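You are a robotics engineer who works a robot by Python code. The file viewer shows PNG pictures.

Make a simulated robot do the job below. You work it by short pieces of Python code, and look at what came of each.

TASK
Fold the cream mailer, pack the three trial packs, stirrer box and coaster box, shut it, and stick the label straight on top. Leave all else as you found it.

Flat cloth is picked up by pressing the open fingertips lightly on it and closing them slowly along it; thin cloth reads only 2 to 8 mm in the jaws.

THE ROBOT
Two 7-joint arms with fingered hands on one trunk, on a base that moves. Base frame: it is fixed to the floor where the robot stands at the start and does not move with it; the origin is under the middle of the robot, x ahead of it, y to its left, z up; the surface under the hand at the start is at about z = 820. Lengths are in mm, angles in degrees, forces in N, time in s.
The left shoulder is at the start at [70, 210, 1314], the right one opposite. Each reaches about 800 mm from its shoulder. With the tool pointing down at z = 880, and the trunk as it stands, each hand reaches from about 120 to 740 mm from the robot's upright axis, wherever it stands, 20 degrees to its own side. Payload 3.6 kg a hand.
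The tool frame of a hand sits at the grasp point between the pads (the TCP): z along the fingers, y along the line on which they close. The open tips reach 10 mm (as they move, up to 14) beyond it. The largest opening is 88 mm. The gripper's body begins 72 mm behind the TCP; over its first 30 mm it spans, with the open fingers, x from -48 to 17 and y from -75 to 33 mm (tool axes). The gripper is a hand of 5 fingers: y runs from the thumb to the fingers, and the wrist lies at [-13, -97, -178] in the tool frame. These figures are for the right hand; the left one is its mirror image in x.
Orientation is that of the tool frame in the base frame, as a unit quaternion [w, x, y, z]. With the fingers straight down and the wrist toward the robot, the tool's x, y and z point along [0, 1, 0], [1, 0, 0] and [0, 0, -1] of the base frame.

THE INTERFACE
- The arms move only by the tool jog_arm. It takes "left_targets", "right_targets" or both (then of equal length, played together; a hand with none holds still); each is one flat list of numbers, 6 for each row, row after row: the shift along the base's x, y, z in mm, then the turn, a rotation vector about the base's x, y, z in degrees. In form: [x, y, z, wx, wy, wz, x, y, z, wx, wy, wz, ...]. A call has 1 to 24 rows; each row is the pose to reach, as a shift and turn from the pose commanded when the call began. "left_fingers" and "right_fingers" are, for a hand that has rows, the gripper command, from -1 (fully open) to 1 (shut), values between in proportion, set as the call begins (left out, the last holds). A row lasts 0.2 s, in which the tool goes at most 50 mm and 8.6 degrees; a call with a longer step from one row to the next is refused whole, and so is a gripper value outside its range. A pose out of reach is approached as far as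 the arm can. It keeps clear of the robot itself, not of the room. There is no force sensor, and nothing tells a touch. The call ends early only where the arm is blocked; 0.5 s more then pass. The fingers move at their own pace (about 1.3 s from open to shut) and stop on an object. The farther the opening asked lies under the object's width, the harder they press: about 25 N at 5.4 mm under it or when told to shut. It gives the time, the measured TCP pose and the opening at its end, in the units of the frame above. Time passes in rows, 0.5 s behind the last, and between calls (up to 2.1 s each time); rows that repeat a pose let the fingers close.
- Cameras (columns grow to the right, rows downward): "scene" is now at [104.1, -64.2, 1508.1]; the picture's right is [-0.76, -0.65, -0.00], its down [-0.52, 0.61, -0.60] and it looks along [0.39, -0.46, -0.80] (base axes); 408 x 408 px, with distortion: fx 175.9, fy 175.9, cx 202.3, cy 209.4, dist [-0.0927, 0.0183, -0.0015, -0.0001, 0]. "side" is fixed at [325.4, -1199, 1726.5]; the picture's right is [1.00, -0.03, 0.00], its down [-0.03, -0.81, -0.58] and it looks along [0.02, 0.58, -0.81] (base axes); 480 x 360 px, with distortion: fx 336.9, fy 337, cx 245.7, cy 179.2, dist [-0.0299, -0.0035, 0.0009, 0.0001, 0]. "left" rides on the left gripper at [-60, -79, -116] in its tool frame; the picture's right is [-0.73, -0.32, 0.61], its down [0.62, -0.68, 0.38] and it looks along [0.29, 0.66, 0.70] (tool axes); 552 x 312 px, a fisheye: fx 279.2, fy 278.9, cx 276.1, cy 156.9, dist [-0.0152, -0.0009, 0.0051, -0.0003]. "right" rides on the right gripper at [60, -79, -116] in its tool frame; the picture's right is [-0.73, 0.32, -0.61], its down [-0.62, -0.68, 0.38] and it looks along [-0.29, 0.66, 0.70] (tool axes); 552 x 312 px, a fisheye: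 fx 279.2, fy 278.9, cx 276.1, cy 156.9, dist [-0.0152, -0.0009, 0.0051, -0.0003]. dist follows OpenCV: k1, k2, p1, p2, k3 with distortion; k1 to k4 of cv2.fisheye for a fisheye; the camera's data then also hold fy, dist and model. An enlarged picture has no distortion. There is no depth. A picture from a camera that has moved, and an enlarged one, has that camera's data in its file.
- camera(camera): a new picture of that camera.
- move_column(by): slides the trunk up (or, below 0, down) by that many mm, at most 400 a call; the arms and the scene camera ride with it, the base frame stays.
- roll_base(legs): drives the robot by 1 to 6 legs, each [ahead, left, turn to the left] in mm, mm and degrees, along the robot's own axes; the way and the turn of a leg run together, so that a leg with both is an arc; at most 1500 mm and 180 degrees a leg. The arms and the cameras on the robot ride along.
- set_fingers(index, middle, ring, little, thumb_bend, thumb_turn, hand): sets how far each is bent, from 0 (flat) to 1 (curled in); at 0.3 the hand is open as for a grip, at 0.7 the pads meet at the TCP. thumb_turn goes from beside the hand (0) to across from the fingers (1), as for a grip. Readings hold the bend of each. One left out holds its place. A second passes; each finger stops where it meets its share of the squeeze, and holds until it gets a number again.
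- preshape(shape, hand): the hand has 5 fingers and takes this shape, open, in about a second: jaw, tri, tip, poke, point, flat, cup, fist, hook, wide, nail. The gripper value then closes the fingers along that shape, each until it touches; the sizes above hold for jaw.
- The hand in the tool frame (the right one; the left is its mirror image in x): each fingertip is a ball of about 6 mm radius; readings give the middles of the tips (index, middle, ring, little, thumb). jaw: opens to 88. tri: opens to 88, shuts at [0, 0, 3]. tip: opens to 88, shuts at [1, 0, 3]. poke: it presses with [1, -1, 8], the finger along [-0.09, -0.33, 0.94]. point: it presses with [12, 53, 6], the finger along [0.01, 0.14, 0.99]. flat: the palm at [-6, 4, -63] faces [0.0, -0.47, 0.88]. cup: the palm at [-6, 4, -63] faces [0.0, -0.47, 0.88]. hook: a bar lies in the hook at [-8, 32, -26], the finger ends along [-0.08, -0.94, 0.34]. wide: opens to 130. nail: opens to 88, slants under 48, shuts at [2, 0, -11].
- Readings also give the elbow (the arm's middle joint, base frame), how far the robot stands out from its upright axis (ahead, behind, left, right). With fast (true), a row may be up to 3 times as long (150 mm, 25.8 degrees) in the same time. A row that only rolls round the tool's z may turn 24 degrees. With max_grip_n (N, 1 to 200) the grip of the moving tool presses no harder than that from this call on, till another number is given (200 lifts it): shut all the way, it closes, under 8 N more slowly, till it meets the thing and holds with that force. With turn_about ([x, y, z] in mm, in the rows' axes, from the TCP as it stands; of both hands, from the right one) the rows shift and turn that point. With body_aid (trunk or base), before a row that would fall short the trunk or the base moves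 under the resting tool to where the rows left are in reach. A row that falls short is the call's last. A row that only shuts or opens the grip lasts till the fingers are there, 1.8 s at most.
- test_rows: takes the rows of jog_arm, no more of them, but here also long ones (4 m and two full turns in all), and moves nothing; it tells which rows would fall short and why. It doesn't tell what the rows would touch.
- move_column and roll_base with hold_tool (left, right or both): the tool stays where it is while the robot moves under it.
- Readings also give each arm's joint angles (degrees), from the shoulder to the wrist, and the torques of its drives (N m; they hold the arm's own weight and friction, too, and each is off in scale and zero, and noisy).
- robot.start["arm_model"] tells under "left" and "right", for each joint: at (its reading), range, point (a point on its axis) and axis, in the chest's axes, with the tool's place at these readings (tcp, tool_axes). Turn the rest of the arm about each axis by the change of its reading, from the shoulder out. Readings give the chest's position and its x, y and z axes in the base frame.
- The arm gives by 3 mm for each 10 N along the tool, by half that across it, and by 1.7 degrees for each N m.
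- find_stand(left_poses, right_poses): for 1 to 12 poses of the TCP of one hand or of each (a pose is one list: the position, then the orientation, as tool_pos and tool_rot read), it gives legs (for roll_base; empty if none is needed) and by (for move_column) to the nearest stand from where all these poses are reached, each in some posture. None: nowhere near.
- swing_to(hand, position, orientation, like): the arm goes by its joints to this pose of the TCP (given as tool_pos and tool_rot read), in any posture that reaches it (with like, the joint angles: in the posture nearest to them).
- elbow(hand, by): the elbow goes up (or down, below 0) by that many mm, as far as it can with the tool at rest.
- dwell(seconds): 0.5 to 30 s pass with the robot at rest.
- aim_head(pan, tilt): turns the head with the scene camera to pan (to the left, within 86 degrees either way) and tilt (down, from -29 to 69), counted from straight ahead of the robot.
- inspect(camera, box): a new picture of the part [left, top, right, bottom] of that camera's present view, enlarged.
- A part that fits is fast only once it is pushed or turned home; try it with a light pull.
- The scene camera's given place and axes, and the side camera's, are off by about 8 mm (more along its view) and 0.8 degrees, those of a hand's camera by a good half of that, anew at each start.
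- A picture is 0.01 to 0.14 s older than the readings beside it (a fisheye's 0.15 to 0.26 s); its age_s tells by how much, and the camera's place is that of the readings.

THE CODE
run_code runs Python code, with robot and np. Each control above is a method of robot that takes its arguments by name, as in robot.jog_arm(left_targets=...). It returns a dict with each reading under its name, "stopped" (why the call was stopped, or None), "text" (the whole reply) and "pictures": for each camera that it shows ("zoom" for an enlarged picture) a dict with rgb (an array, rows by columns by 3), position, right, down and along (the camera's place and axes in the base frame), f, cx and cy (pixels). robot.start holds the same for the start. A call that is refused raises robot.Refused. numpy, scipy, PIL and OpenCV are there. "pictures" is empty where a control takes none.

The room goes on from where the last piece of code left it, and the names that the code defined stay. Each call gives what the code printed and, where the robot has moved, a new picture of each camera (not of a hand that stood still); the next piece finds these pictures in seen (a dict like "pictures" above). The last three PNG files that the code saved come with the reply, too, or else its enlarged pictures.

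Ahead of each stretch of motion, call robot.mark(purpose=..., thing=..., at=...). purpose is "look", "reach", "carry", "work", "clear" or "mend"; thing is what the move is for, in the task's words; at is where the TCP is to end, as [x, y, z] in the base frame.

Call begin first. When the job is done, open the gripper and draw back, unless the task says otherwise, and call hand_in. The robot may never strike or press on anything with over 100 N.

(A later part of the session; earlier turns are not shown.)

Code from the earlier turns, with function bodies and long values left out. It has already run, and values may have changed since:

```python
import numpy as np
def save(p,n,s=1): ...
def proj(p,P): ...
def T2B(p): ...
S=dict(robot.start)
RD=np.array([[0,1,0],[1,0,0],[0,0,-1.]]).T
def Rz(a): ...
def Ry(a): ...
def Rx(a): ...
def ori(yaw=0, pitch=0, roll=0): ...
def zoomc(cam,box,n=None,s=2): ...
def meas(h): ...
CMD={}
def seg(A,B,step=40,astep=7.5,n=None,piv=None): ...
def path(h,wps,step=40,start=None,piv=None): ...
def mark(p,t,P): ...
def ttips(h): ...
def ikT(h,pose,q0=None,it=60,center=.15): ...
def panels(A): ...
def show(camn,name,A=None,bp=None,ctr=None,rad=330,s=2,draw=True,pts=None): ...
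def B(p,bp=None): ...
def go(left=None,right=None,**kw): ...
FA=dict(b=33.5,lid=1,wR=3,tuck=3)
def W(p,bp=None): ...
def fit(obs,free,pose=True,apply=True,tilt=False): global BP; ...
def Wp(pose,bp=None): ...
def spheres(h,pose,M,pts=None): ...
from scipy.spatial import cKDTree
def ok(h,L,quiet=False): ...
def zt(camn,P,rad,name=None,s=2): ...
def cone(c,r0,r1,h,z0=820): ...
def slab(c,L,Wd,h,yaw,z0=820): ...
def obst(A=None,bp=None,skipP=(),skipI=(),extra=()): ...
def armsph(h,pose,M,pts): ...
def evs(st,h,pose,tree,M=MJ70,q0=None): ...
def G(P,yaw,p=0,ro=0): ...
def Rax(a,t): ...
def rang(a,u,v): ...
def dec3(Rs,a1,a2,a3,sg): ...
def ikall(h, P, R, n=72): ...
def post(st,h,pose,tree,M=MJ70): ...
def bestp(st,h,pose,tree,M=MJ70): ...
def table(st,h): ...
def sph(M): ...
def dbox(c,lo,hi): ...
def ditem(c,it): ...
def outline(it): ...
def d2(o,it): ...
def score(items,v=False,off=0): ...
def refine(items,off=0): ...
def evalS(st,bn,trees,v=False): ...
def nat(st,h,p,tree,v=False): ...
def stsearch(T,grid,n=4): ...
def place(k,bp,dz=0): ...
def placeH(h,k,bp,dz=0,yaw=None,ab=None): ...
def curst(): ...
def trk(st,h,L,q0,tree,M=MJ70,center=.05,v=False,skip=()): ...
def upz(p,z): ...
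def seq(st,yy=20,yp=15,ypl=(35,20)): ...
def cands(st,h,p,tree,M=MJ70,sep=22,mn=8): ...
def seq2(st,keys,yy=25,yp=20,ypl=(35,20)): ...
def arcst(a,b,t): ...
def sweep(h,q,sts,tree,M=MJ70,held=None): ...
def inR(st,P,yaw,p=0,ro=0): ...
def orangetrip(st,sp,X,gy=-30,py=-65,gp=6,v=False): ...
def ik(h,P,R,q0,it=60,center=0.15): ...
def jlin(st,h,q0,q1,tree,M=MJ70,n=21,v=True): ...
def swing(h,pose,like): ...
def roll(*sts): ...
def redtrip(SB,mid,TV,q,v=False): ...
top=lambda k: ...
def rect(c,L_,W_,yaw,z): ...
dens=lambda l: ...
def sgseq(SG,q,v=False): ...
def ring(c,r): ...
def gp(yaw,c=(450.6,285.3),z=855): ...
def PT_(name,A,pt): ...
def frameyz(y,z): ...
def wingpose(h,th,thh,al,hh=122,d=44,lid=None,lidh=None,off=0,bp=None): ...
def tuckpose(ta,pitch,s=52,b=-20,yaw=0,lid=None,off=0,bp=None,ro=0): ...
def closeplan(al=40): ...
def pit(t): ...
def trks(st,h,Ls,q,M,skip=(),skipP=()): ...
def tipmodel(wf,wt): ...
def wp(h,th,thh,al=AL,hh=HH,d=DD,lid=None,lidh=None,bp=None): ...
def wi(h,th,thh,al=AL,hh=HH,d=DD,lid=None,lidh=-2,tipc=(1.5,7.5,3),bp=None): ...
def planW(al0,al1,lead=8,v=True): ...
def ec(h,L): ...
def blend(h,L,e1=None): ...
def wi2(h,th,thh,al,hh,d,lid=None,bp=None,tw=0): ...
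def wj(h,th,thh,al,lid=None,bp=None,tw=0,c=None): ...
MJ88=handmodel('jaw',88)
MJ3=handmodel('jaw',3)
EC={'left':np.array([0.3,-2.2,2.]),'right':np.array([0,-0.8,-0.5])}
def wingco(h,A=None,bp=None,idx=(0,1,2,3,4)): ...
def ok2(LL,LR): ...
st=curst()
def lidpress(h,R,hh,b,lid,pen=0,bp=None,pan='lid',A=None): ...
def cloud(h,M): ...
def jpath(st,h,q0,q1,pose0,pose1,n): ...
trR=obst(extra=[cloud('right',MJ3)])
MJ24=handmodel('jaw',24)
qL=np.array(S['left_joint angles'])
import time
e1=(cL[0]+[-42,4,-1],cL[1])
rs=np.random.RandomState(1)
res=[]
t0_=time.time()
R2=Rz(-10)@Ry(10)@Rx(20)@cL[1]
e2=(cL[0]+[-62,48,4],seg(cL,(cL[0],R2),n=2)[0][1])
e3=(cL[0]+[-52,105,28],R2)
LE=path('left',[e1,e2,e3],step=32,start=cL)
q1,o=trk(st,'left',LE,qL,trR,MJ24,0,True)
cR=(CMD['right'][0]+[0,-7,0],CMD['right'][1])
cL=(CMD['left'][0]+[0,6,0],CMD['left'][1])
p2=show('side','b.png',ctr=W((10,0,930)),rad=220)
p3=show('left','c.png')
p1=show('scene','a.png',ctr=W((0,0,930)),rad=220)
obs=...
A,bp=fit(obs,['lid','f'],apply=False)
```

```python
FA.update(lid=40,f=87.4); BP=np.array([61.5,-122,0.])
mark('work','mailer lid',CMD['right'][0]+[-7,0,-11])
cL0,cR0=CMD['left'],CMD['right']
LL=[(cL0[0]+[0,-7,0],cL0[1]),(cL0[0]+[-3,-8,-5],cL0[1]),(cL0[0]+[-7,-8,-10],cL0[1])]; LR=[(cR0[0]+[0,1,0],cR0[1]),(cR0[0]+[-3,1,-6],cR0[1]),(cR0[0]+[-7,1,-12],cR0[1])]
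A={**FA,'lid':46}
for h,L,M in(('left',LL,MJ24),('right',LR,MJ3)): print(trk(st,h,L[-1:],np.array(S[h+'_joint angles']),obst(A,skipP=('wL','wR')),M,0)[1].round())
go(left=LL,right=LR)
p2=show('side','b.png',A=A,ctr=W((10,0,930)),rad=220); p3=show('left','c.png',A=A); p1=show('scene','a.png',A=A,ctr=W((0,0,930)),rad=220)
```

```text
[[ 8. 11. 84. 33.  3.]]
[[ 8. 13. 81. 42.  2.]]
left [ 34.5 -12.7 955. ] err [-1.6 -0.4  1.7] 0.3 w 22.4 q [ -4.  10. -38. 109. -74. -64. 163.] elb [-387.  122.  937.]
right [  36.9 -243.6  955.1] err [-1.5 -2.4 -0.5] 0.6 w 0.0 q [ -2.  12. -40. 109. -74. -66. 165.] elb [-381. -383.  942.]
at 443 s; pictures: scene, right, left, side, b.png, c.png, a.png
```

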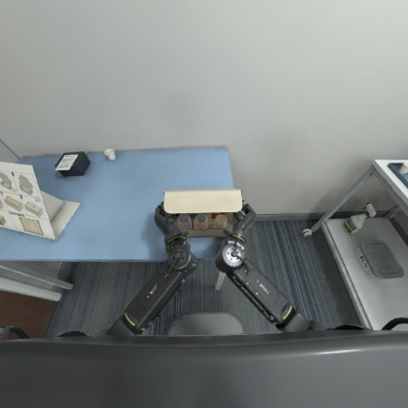

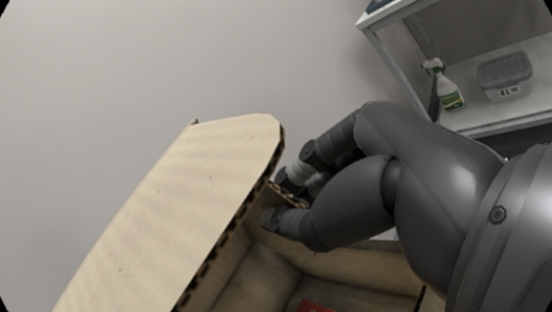

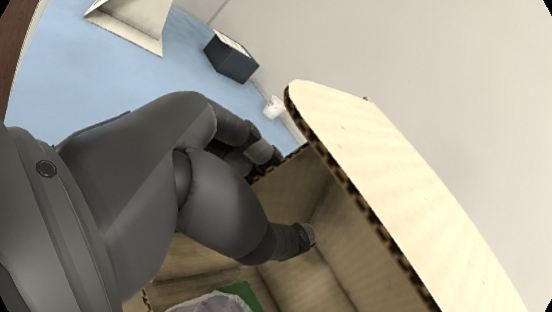

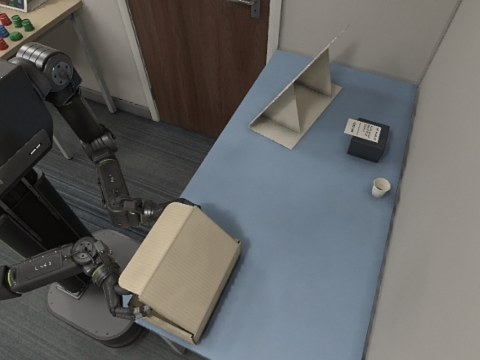

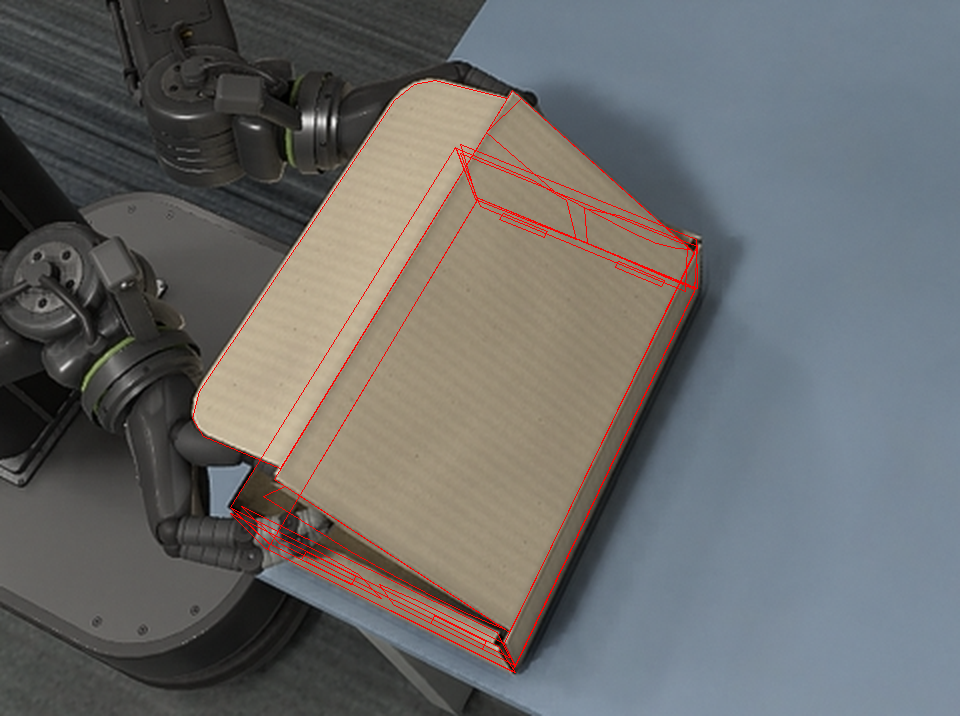

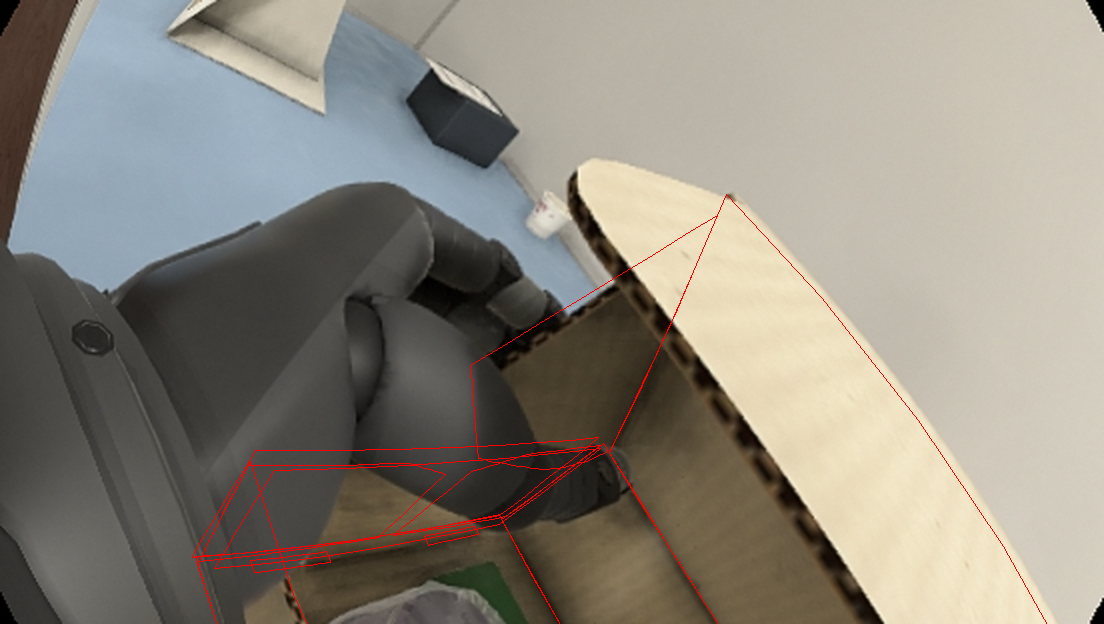

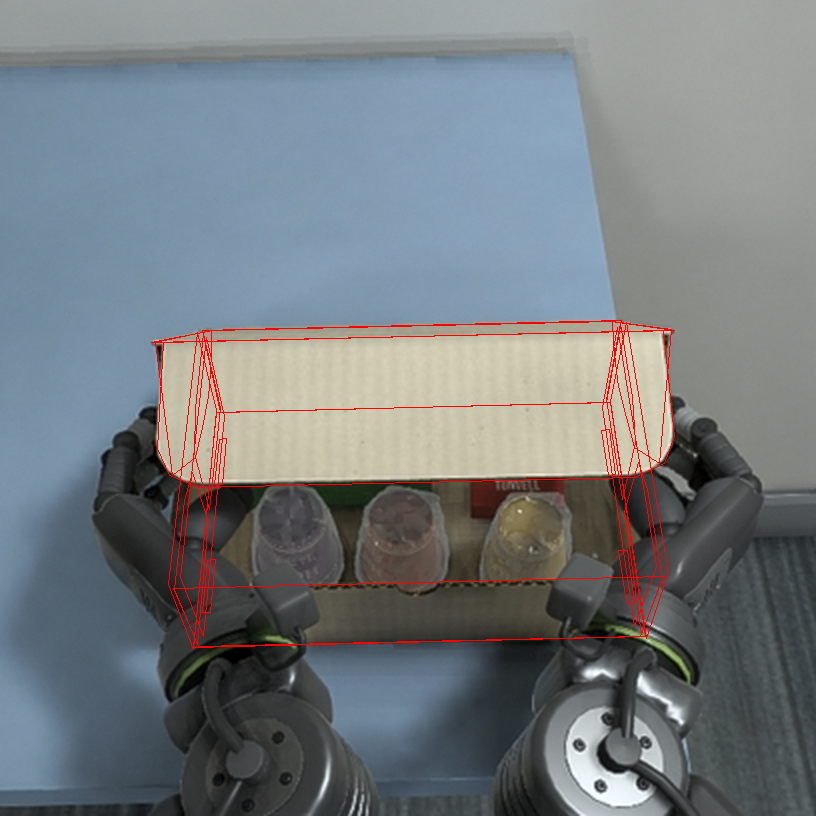

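```python
FA.update(lid=46); trR=obst(extra=[cloud('right',MJ3)]); c=CMD['left']; qL=np.array(S['left_joint angles'])
e0=(c[0]+[-3,11,2],c[1]); e1=(c[0]+[-45,14,1],c[1]); R2=Rz(-10)@Ry(10)@Rx(20)@c[1]; e2=(c[0]+[-62,58,4],seg(c,(c[0],R2),n=3)[0][1]); e3=(c[0]+[-48,115,32],R2)
LE=path('left',[e0,e1,e2,e3],step=32); q1,o=trk(st,'left',LE,qL,trR,MJ24,0,True)
RL=Rz(-72)@Rx(-4)@RD; pz=lidpress('left',RL,72,20,46); hv=(pz[0]+[8,4,24],RL)
L=path('left',[(np.array([110,162,1013.]),ori(20,17,-34)),(hv[0]+[0,25,20],RL),hv],step=48,start=e3)
q2,o=trk(st,'left',L+[pz],q1,trR,MJ3,0,True,skip=('ftips','ttip')); print(ok('left',LE+L),lidpress.d)
```

```text
mg [8, 8, 7, 10, 12, 16, 14, 11] 
  hand [6, 8, 12, 20, 38, 50, 66, 84] 
  arm [31, 36, 43, 72, 102, 127, 153, 159] 
  body 24.0 dq 6.0 q [-17.  43. -26. 133. -54. -58. 146.] E [-432.  282. 1011.]
  mg [12, 13, 15, 18, 22, 26, 32, 33, 34, 36, 38, 40, 42, 45, 41, 36, 32, 27, 23, 18, 21, 23] 
  hand [95, 102, 110, 119, 127, 138, 145, 138, 124, 109, 95, 81, 68, 56, 45, 38, 36, 38, 40, 42, 29, 7] 
  arm [156, 156, 160, 167, 176, 188, 202, 198, 192, 185, 177, 168, 159, 150, 142, 135, 129, 126, 126, 123, 99, 76] 
  body 151.0 dq 16.0 q [ 70.  27. -77.  75.  94. -58. -31.] E [-116.  197. 1152.]
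True [ 0.  9. 20. 36.  0.]
at 443 s; pictures: scene, side
```

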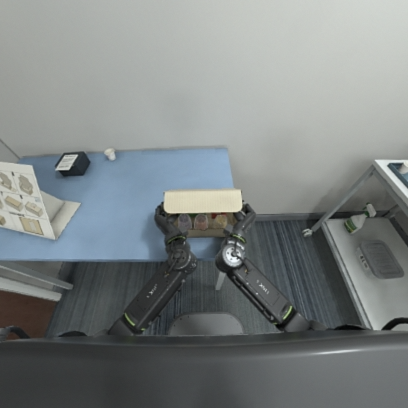

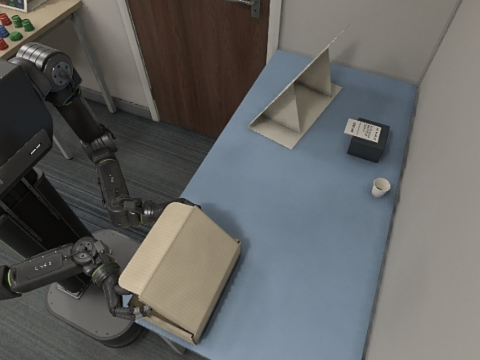

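```python
mark('reach','mailer lid',pz[0])
go(left=LE)
go(left=L,left_fingers=1,max_grip_n=200)
p2=show('side','b.png',ctr=W((10,0,930)),rad=220); p3=show('left','c.png'); p1=show('scene','a.png',ctr=W((0,0,930)),rad=220)
P,R=meas('left'); print(((ttips('left')-P)@R).round(1))
```

```text
left [-11.5 100.3 986. ] err [ 0.4 -2.4  0.7] 0.2 w 23.9 q [-16.  42. -27. 132. -54. -59. 145.] elb [-430.  280. 1008.]
right [  37.  -241.   955.1] err [-1.5  0.2 -0.5] 0.4 w 0.0 q [ -2.  12. -40. 109. -73. -66. 165.] elb [-381. -383.  942.]
left [120.4 -91.9 985.6] err [ 1.6 -1.2  1.8] 0.1 w 0.0 q [ 72.  26. -75.  74.  94. -61. -31.] elb [-115.  195. 1163.]
right [  37.1 -241.5  954.6] err [-1.4 -0.3 -1. ] 0.3 w 0.0 q [ -2.  12. -40. 109. -73. -66. 164.] elb [-378. -380.  940.]
[[-5.9  1.7  2.7]
 [ 7.6  2.1  1.3]
 [23.2  3.1  0.5]
 [36.5  3.5 -9.6]
 [-0.2  5.6 -0.9]]
at 450 s; pictures: scene, left, side, b.png, c.png, a.png
```

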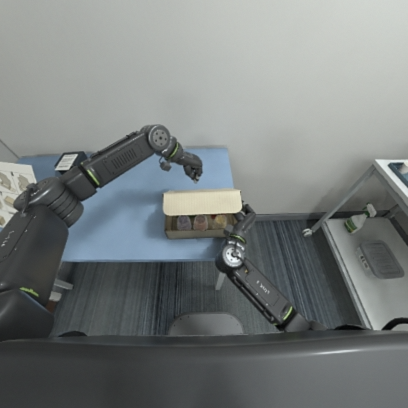

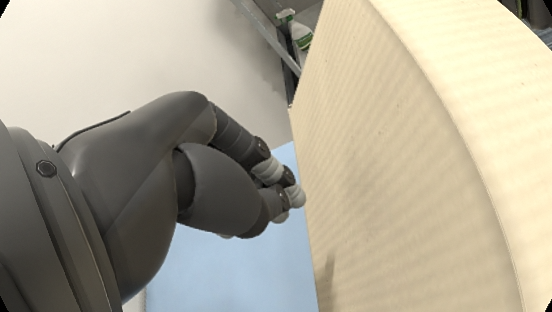

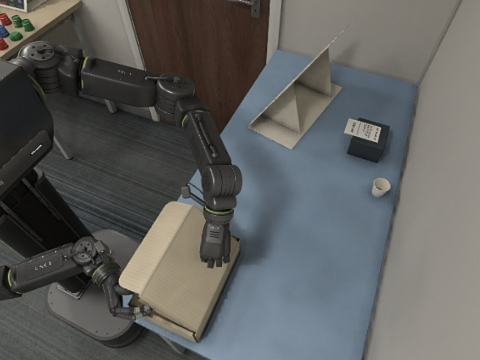

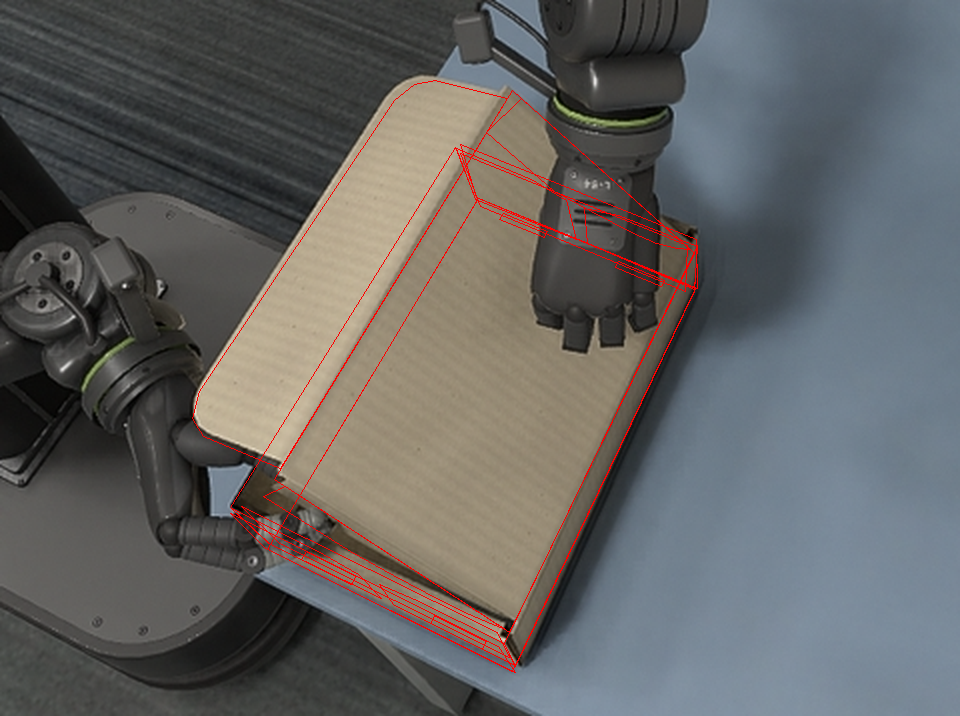

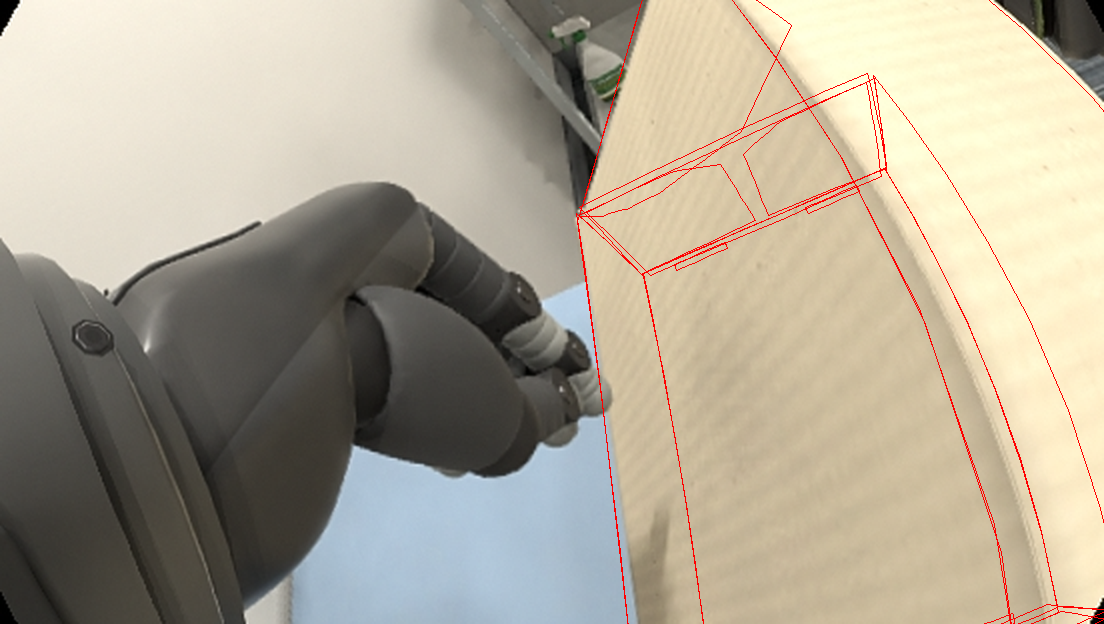

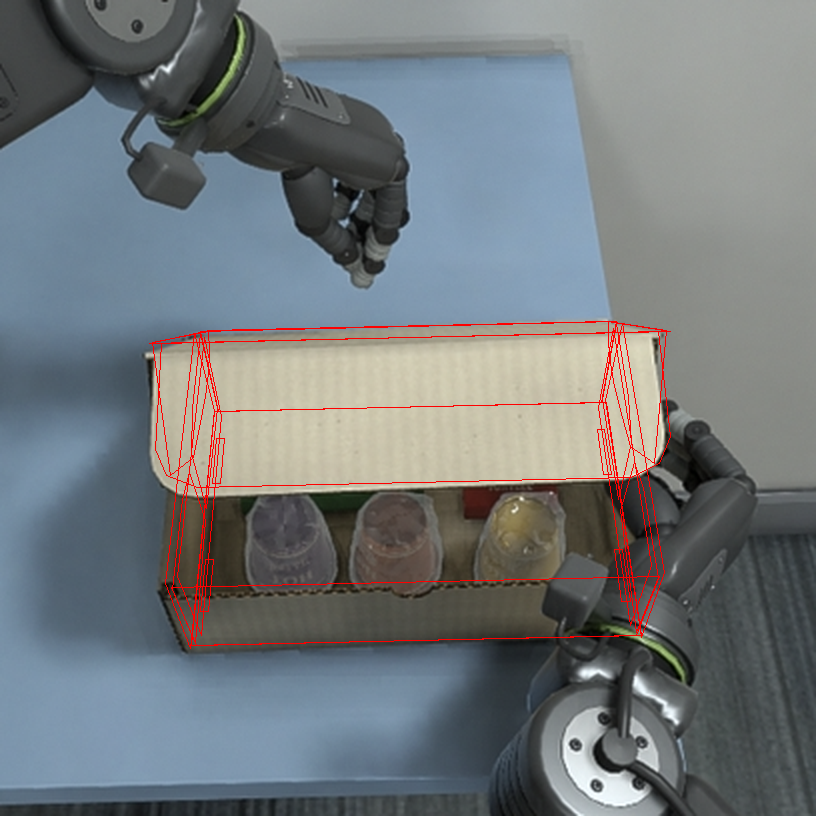

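```python
obs=[(p2,2,[('lid',334.5,123.5,508,87),('lid',334.5,-123.5,278,481),('base',88,-132.5,524,665),('f',-164.5,-129.5,231,503)]),(p1,2,[('lid',334.5,123.5,144,354),('lid',334.5,-123.5,658,335),('f',-164.5,0,410,591),('f',-88,132.5,186,653),('f',-164.5,129.5,170,594)])]
A,bp=fit(obs,['lid','f'])
TIPS0=np.array([[5.9,1.7,2.7],[-7.6,2.1,1.3],[-23.2,3.1,.5],[-36.5,3.5,-9.6],[0.2,5.6,-.9]])
EC['left']=meas('left')[0]-CMD['left'][0]
pz=lidpress('left',RL,72,15,FA['lid'],pen=4); print(pz[0].round(1),lidpress.d)
go(left=ec('left',seg(meas('left'),pz,n=4)))
def lidco(h,A=None,bp=None,pan='lid'):
    panels(FA if A is None else A); R,t=panels.T[pan]; o=[]
    for P in ttips(h): f=R.T@(B(P,bp)-t); o.append((f[0]-(164.5 if pan=='lid' else 334.5),f[1],821.7-f[2]))
    return np.round(o,1).tolist()
print(lidco('left'))
p2=show('side','b.png',ctr=W((10,0,930)),rad=220); p1=show('scene','a.png',ctr=W((0,0,930)),rad=220); save(zoomc('left',[230,130,350,250]),'c.png',1)
```

```text
BP [  61.6 -118.3    1.1] {'lid': 47.2, 'f': 84.7} res [ 0. -1.  0. -4. -1.  0. -0.  0. -1.  0.  2. -0.  1. -2.  1. -2. -2.  2.]
[108.7 -98.9 955.7] [ 0. 10. 20. 36.  7.]
left [108.7 -98.9 958.5] err [ 1.6 -1.2  4.6] 0.1 w 0.0 q [ 69.  26. -76.  76.  91. -58. -28.] elb [-119.  195. 1148.]
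right [  37.1 -242.4  953.8] err [-1.3 -1.2 -1.8] 0.4 w 0.0 q [ -2.  12. -40. 109. -73. -66. 165.] elb [-381. -381.  942.]
[[73.8, 14.7, 6.6], [65.2, 18.8, 15.1], [54.3, 22.6, 25.7], [51.5, 26.6, 41.7], [71.5, 13.1, 12.6]]
at 451 s; pictures: scene, left, side, b.png, a.png, c.png
```

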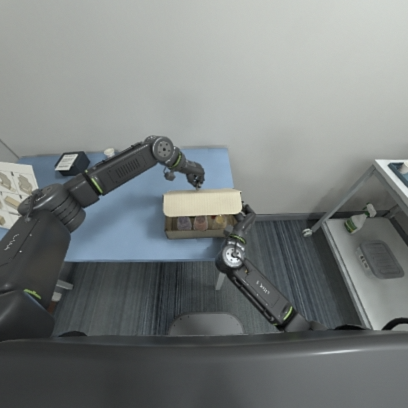

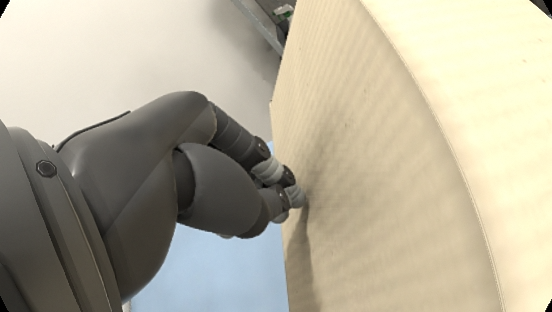

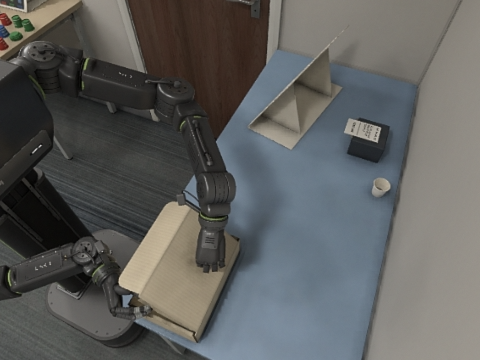

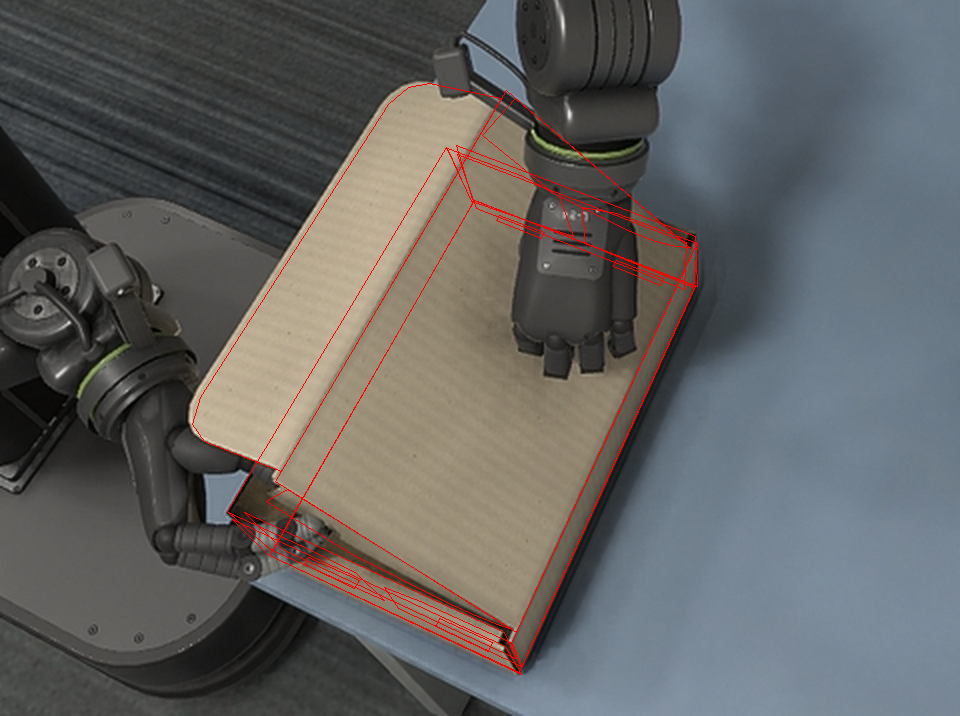

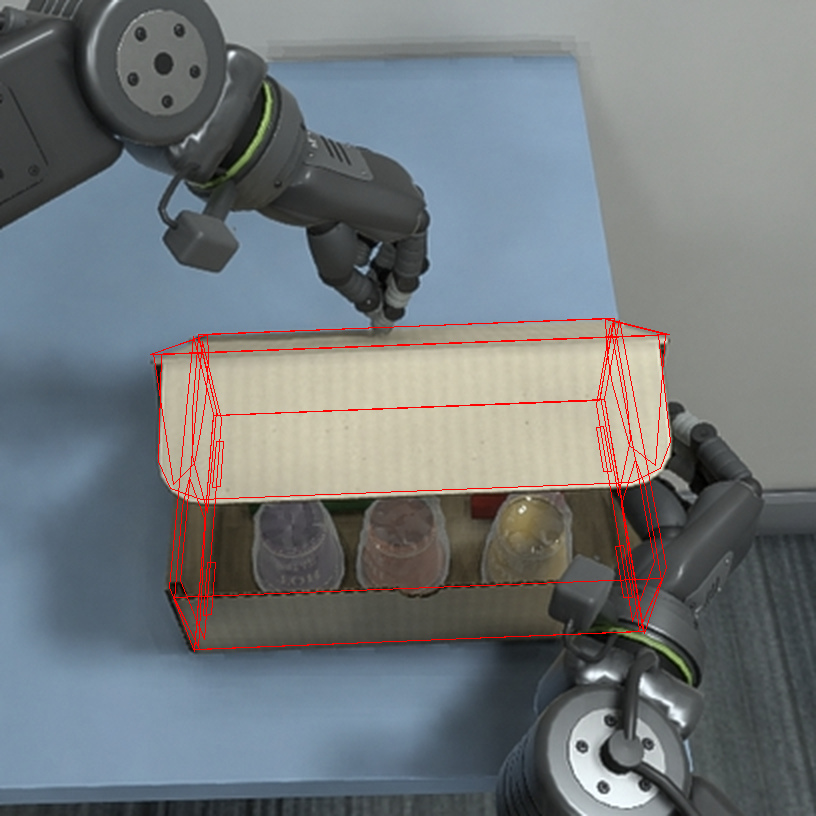

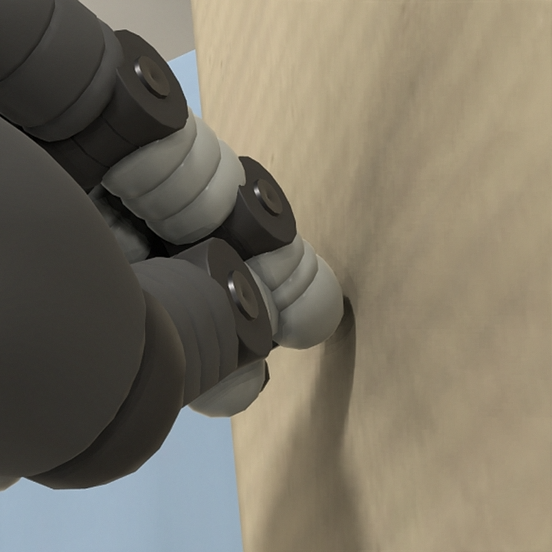

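```python
FA.update(lid=48); BP=np.array([60.5,-121,1.0]); st=curst(); qR=np.array(S['right_joint angles']); qL=np.array(S['left_joint angles'])
cl=lidco('left')[0]; print(cl)
def lpose(lid,pen=5): return lidpress('left',RL,cl[0],cl[1],lid,pen=pen)
TT_=np.array([0,-50,1.])
def tpush(R,ta,lid,s,b,off=7.3):
    P,_=PT_('tuck',{'tuck':ta,'lid':lid},(334.5+s,b,-off)); return Wp((P-R@TT_,R))
def cloudp(h,pose,M,q):
    q,e,mg,pts=ikT(h,pose,q,25); c,r=spheres(h,pose,M,pts); u=np.random.RandomState(0).randn(60,3); u/=np.linalg.norm(u,axis=1)[:,None]
    return (c[:,None]+r[:,None,None]*u).reshape(-1,3)
stages=[(60,58,50),(85,58,48),(108,58,44),(103,68,42)]
TB=[obst({**FA,'tuck':ta,'lid':l}) for ta,l,s_ in stages]; TLh=[cKDTree(cloudp('left',lpose(l),MJ3,qL)) for ta,l,s_ in stages]
res=[]
for b in (-35,-20,-5):
 for yaw in (-5,10,25):
  for pt_ in (25,35,45):
   for ro in (0,15,30):
    R=ori(yaw,pt_,ro); o=[]
    for (ta,l,s_),tb,tl in zip(stages,TB,TLh):
        p_=tpush(R,ta,l,s_,b); c,r=spheres('right',p_,{k:v for k,v in MJ88.items() if k!='ttip'}); o.append(((tb.query(c)[0]-r-1.5).min(),(tl.query(c)[0]-r).min()))
    o=np.array(o).min(0)
    if o[0]>0 and o[1]>12:
        s_,q=nat(st,'right',p_,TB[-1]); res.append((b,yaw,pt_,ro,o.round(),round(s_),q.round()))
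for r in res: print(r)
```

```text
[72.9, 17.4, 8.4]
(-35, -5, 25, 0, array([ 9., 21.]), 17, array([   3.,   -1.,  -35.,  120.,  144.,   72., -146.]))
(-35, -5, 25, 15, array([ 9., 22.]), 38, array([  0.,   4., -30., 124., -18., -62.,  37.]))
(-35, -5, 25, 30, array([ 8., 23.]), 41, array([  3.,  19., -31., 123.,  -3., -50.,  51.]))
(-35, -5, 35, 0, array([10., 29.]), 31, array([   0.,    4.,  -40.,  121.,  135.,   64., -136.]))
(-35, -5, 35, 15, array([10., 29.]), 39, array([  0.,  13., -37., 124., -30., -54.,  51.]))
(-35, -5, 35, 30, array([ 8., 30.]), 41, array([ -4.,  16., -29., 124., -12., -38.,  49.]))
(-35, -5, 45, 0, array([ 9., 37.]), 40, array([  1.,  10., -46., 120., -58., -61.,  58.]))
(-35, -5, 45, 15, array([ 9., 37.]), 42, array([  -7.,   10.,  -35.,  123.,  136.,   40., -125.]))
(-35, -5, 45, 30, array([ 7., 38.]), 44, array([ 33.,  43., -79., 122., 132.,  57., -68.]))
(-35, 10, 35, 0, array([10., 15.]), 40, array([  2.,  12., -39., 124., -27., -56.,  37.]))
(-35, 10, 35, 15, array([ 9., 16.]), 40, array([  1.,  17., -32., 124.,  -6., -44.,  35.]))
(-35, 10, 35, 30, array([ 8., 16.]), 48, array([ -0.,  19., -25., 120.,  22., -33.,  22.]))
(-35, 10, 45, 0, array([ 9., 27.]), 41, array([  -5.,   10.,  -36.,  123.,  141.,   41., -139.]))
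(-35, 10, 45, 15, array([ 8., 28.]), 41, array([ 44.,  43., -88., 123., 140.,  59., -76.]))
(-35, 10, 45, 30, array([ 7., 29.]), 49, array([  61.,   47., -107.,  119.,  128.,   50.,  -44.]))
(-35, 25, 35, 0, array([ 9., 13.]), 39, array([  3.,  17., -34., 124.,  -4., -47.,  21.]))
(-35, 25, 45, 0, array([ 8., 25.]), 40, array([ 52.,  42., -96., 124., 142.,  60., -84.]))
(-35, 25, 45, 15, array([ 7., 23.]), 47, array([  66.,   46., -110.,  121.,  133.,   47.,  -56.]))
(-35, 25, 45, 30, array([ 6., 19.]), 61, array([  59.,   50., -101.,  114.,  110.,   29.,  -28.]))
(-20, -5, 35, 0, array([10., 17.]), 27, array([  3.,   4., -44., 119., -47., -67.,  48.]))
(-20, -5, 35, 15, array([10., 18.]), 42, array([  1.,  11., -39., 123., -32., -55.,  52.]))
(-20, -5, 35, 30, array([ 8., 18.]), 43, array([ -3.,  14., -31., 123., -15., -39.,  51.]))
(-20, -5, 45, 0, array([ 9., 27.]), 39, array([  1.,   8., -47., 118., -59., -61.,  58.]))
(-20, -5, 45, 15, array([ 9., 28.]), 45, array([   9.,   23.,  -54.,  122.,  132.,   58., -104.]))
(-20, -5, 45, 30, array([ 7., 29.]), 45, array([ 33.,  40., -79., 121., 133.,  58., -69.]))
(-20, 10, 45, 0, array([ 9., 20.]), 44, array([  11.,   23.,  -55.,  122.,  136.,   57., -117.]))
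(-20, 10, 45, 15, array([ 8., 22.]), 43, array([ 38.,  40., -82., 122., 140.,  57., -82.]))
(-20, 10, 45, 30, array([ 7., 20.]), 51, array([  60.,   45., -106.,  119.,  130.,   51.,  -47.]))
(-20, 25, 45, 0, array([ 8., 19.]), 42, array([ -4.,  13., -33., 123., -12., -32.,  20.]))
(-20, 25, 45, 15, array([ 7., 16.]), 48, array([  65.,   44., -109.,  120.,  135.,   48.,  -59.]))
(-5, -5, 45, 0, array([ 9., 20.]), 32, array([   2.,    5.,  -48.,  116.,  119.,   62., -122.]))
(-5, -5, 45, 15, array([ 8., 21.]), 48, array([   6.,   18.,  -51.,  120.,  130.,   55., -109.]))
(-5, -5, 45, 30, array([ 7., 22.]), 48, array([ 28.,  36., -74., 120., 133.,  56., -74.]))
(-5, 10, 45, 0, array([ 9., 15.]), 47, array([   8.,   18.,  -52.,  120.,  134.,   55., -122.]))
(-5, 10, 45, 15, array([ 8., 16.]), 45, array([ 33.,  36., -76., 121., 141.,  56., -87.]))
(-5, 10, 45, 30, array([ 7., 13.]), 52, array([  59.,   42., -105.,  118.,  131.,   52.,  -49.]))
(-5, 25, 45, 0, array([ 8., 14.]), 45, array([ -3.,  11., -34., 122., -15., -33.,  21.]))
at 451 s; pictures: none, as the robot has not moved
```

```python
RP=ori(0,45,15); BB=-12; c=CMD['right']
trL=obst(extra=[cloud('left',MJ3)]); tr58=obst({**FA,'lid':58},extra=[cloudp('left',lpose(58),MJ3,qL)])
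e0=(c[0]+[-3,-5,2],c[1]); e1=(c[0]+[-45,-9,1],c[1]); ht=tpush(RP,60,58,52,BB,off=24); print(ht[0].round(),c[0].round())
for dy,dp,dr,of2,of3 in [(0,10,-20,(-72,-35,4),(-110,-45,20)),(10,10,-20,(-72,-35,4),(-115,-35,20)),(0,12,-15,(-80,-20,0),(-120,-20,15)),(5,12,-10,(-80,-20,0),(-115,-25,15))]:
    R2=Rz(dy)@Ry(dp)@Rx(dr)@c[1]; e2=(c[0]+of2,seg(c,(c[0],R2),n=3)[0][1]); e3=(c[0]+of3,R2)
    LE=path('right',[e0,e1,e2,e3],step=32); print(dy,dp,dr); q1,o=trk(st,'right',LE,qR,trL,MJ24,0,True)
    m=(ht[0]+[-55,-35,10],seg(e3,ht,n=4)[2][1])
    L=path('right',[m,ht],step=45,start=e3); q2,o=trk(st,'right',L+[tpush(RP,ta,l,s_,BB) for ta,l,s_ in stages[:1]],q1,tr58,MJ88,0,True)
    for (ta,l,s_),tb in list(zip(stages,TB))[1:]: q2,o=trk(st,'right',[tpush(RP,ta,l,s_,BB)],q2,tb,MJ88,0); print('   ',o.round(),q2.round())
```

```text
[ -11. -135. 1032.] [  38. -241.  956.]
0 10 -20
  mg [8, 8, 7, 10, 12, 10, 8] 
  hand [9, 8, 14, 23, 38, 44, 55] 
  arm [78, 99, 119, 132, 145, 162, 181] 
  body 14.0 dq 9.0 q [-20.  26. -42. 133. -75. -73. 141.] E [-462. -454.  969.]
  mg [9, 8, 7, 5, 4, 2, -4, 3, 6, 9, 13] 
  hand [28, 31, 35, 39, 44, 49, 55, 40, 28, 17, 1] 
  arm [172, 175, 178, 180, 183, 186, 187, 172, 155, 139, 123] 
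  body 9.0 dq 10.0 q [ 13.  25. -55. 131. -38. -62.  67.] E [-307. -443.  966.]
    [[ 17.  -1. 131.  84.   4.]] [ 13.  25. -54. 127. -40. -58.  70.]
    [[ 20.  -1. 129.  95.   4.]] [ 14.  24. -53. 124. -39. -56.  71.]
    [[ 22.  -1. 126.  84.   5.]] [ 11.  25. -54. 122. -44. -53.  75.]
10 10 -20
  mg [8, 8, 7, 10, 12, 14, 12, 8] 
  hand [9, 8, 14, 23, 39, 42, 48, 57] 
  arm [78, 99, 119, 134, 148, 164, 179, 194] 
  body 24.0 dq 5.0 q [-21.  34. -42. 136. -72. -67. 144.] E [-460. -490.  987.]
  mg [7, 6, 4, 3, 2, -4, -8, 3, 6, 9, 13] 
  hand [39, 40, 42, 45, 48, 51, 56, 41, 29, 17, 1] 
  arm [182, 182, 182, 183, 184, 183, 183, 172, 155, 139, 123] 
  body 19.0 dq 10.0 q [ 14.  26. -56. 131. -38. -63.  68.] E [-300. -448.  970.]
    [[ 17.  -1. 131.  86.   4.]] [ 14.  26. -56. 127. -40. -60.  71.]
    [[ 20.  -1. 129.  98.   4.]] [ 16.  25. -55. 124. -39. -57.  73.]
    [[ 22.  -1. 126.  87.   5.]] [ 12.  26. -56. 122. -44. -55.  77.]
0 12 -15
  mg [8, 8, 7, 10, 11, 8, 6] 
  hand [9, 8, 14, 27, 38, 44, 54] 
  arm [78, 99, 119, 136, 152, 170, 188] 
  body -10.0 dq 9.0 q [-20.  21. -44. 133. -76. -75. 141.] E [-468. -427.  961.]
  mg [7, 9, 8, 7, 5, 4, 2, -4, 3, 6, 9, 13] 
  hand [36, 37, 39, 42, 44, 47, 51, 56, 41, 29, 17, 1] 
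  arm [180, 181, 183, 184, 185, 187, 188, 187, 172, 155, 139, 123] 
  body -9.0 dq 9.0 q [ 13.  25. -55. 131. -38. -62.  67.] E [-307. -444.  966.]
    [[ 17.  -1. 131.  84.   4.]] [ 13.  25. -54. 127. -40. -59.  70.]
    [[ 20.  -1. 129.  95.   4.]] [ 14.  24. -54. 124. -39. -56.  71.]
    [[ 22.  -1. 126.  84.   5.]] [ 11.  25. -54. 122. -44. -53.  75.]
5 12 -10
  mg [8, 8, 7, 10, 12, 11, 9] 
  hand [9, 8, 14, 26, 37, 43, 52] 
  arm [78, 99, 119, 136, 154, 170, 187] 
  body 7.0 dq 8.0 q [-20.  25. -42. 135. -69. -72. 144.] E [-466. -449.  968.]
  mg [8, 7, 6, 5, 4, 3, 2, -6, 3, 6, 9, 13] 
  hand [35, 37, 39, 41, 45, 48, 52, 57, 41, 29, 17, 1] 
  arm [178, 180, 181, 183, 184, 186, 186, 186, 172, 155, 139, 123] 
  body 6.0 dq 8.0 q [ 14.  26. -56. 131. -38. -63.  69.] E [-300. -448.  970.]
    [[ 17.  -1. 131.  86.   4.]] [ 14.  26. -56. 127. -40. -60.  71.]
    [[ 20.  -1. 129.  98.   4.]] [ 16.  25. -55. 124. -39. -57.  73.]
    [[ 22.  -1. 126.  87.   5.]] [ 12.  26. -56. 122. -44. -55.  77.]
at 451 s; pictures: none, as the robot has not moved
```

```python
res=[]; rs=np.random.RandomState(2); t0_=time.time()
while time.time()-t0_<30:
    dy,dp,dr=rs.uniform(0,25),rs.uniform(0,15),rs.uniform(-30,-10)
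    R2=Rz(dy)@Ry(dp)@Rx(dr)@c[1]; e2=(c[0]+[-62,-52,4],seg(c,(c[0],R2),n=3)[0][1]); e3=(c[0]+[rs.uniform(-60,-30),-rs.uniform(90,120),rs.uniform(10,45)],R2)
    LE=path('right',[e0,e1,e2,e3],step=34); q1,o1=trk(st,'right',LE,qR,trL,MJ24,0)
    m=(np.array([rs.uniform(-30,30),rs.uniform(-330,-220),rs.uniform(1030,1075)]),seg(e3,ht,n=10)[rs.randint(4,9)][1])
    L=path('right',[m,ht],step=47,start=e3); q2,o=trk(st,'right',L,q1,tr58,MJ88,0)
    o_=np.vstack([o1[3:],o]); sc=min(o_[:,0].min()*1.5,o_[:-1,1].min(),o_[:,3].min())-.4*(len(L)+len(LE))
    res.append((sc,e2,e3,m,len(LE),len(L),o_.min(0).round(),q2.round()))
res.sort(key=lambda r:-r[0])
for r in res[:4]: print(round(r[0]),r[2][0].round(),r[3][0].round(),r[4:])
_,e2,e3,m=res[0][:4]
LE=path('right',[e0,e1,e2,e3],step=34); q1,o1=trk(st,'right',LE,qR,trL,MJ24,0,True); L=path('right',[m,ht],step=47,start=e3); q2,o=trk(st,'right',L,q1,tr58,MJ88,0,True); print(ok('right',LE+L))
```

```text
5 [  -2. -337.  996.] [  27. -226. 1062.] (8, 8, array([  8.,  12., 124.,  38.,   5.]), array([ 21.,  29., -62., 135., -37., -70.,  72.]))
5 [ -11. -349.  981.] [  26. -267. 1049.] (8, 10, array([  8.,  13., 119.,  36.,   4.]), array([ 19.,  28., -61., 135., -37., -69.,  70.]))
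5 [ -15. -354.  970.] [  24. -228. 1053.] (9, 8, array([  8.,  12., 126.,  42.,   6.]), array([ 22.,  29., -63., 135., -37., -71.,  73.]))
5 [  -8. -357.  979.] [  28. -244. 1049.] (8, 10, array([  8.,  14., 124.,  40.,   6.]), array([ 23.,  30., -65., 135., -37., -71.,  74.]))
  mg [8, 8, 7, 10, 13, 16, 13, 11] 
  hand [9, 8, 14, 20, 38, 48, 57, 69] 
  arm [78, 99, 119, 129, 140, 138, 139, 142] 
  body 26.0 dq 8.0 q [-11.  41. -31. 133. -52. -63. 137.] E [-409. -526. 1002.]
  mg [9, 8, 8, 8, 8, 8, 9, 9] 
  hand [25, 12, 20, 29, 26, 23, 20, 17] 
  arm [129, 125, 124, 128, 129, 132, 135, 139] 
  body 78.0 dq 10.0 q [ 21.  29. -62. 135. -37. -70.  72.] E [-274. -461.  986.]
True
at 451 s; pictures: scene, side
```

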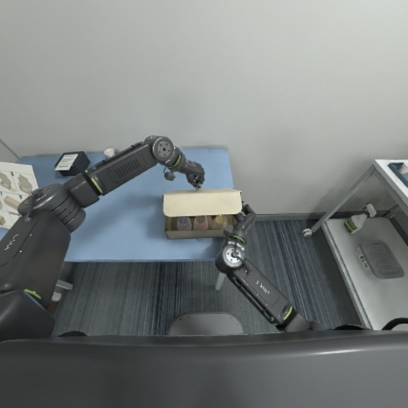

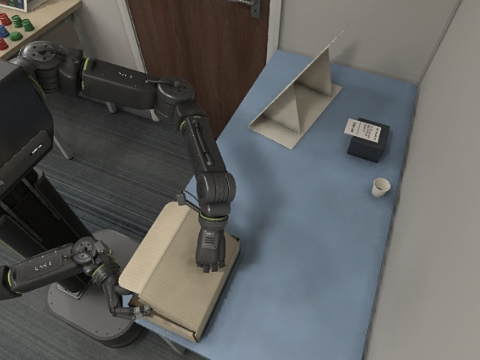

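```python
mark('clear','mailer lid wing',e3[0])
go(right=[CMD['right']],right_fingers=1-24/44,max_grip_n=200)
go(right=LE)
print(lidco('left'))
p2=show('side','b.png',ctr=W((10,0,930)),rad=220); p1=show('scene','a.png',ctr=W((0,0,930)),rad=220); p4=show('right','c.png')
```

```text
left [107.8 -99.  956.6] err [ 0.7 -1.3  2.7] 0.3 w 0.0 q [ 69.  26. -76.  76.  91. -58. -28.] elb [-124.  197. 1146.]
right [  37.8 -241.6  953.4] err [-0.7 -0.4 -2.2] 0.1 w 24.6 q [ -2.  12. -40. 109. -73. -66. 165.] elb [-381. -381.  939.]
left [ 108.4 -100.3  955.1] err [ 1.3 -2.6  1.2] 0.3 w 0.0 q [ 69.  26. -76.  76.  91. -57. -29.] elb [-121.  192. 1143.]
right [  -3.3 -339.7  995.8] err [-1.6 -2.2  0.1] 0.2 w 24.6 q [-13.  39. -28. 133. -52. -61. 136.] elb [-424. -518.  997.]
[[70.5, 16.2, 5.4], [62.0, 20.2, 14.1], [51.0, 24.1, 24.6], [47.8, 28.0, 40.5], [68.3, 14.5, 11.7]]
at 455 s; pictures: scene, right, left, side, b.png, a.png, c.png
```

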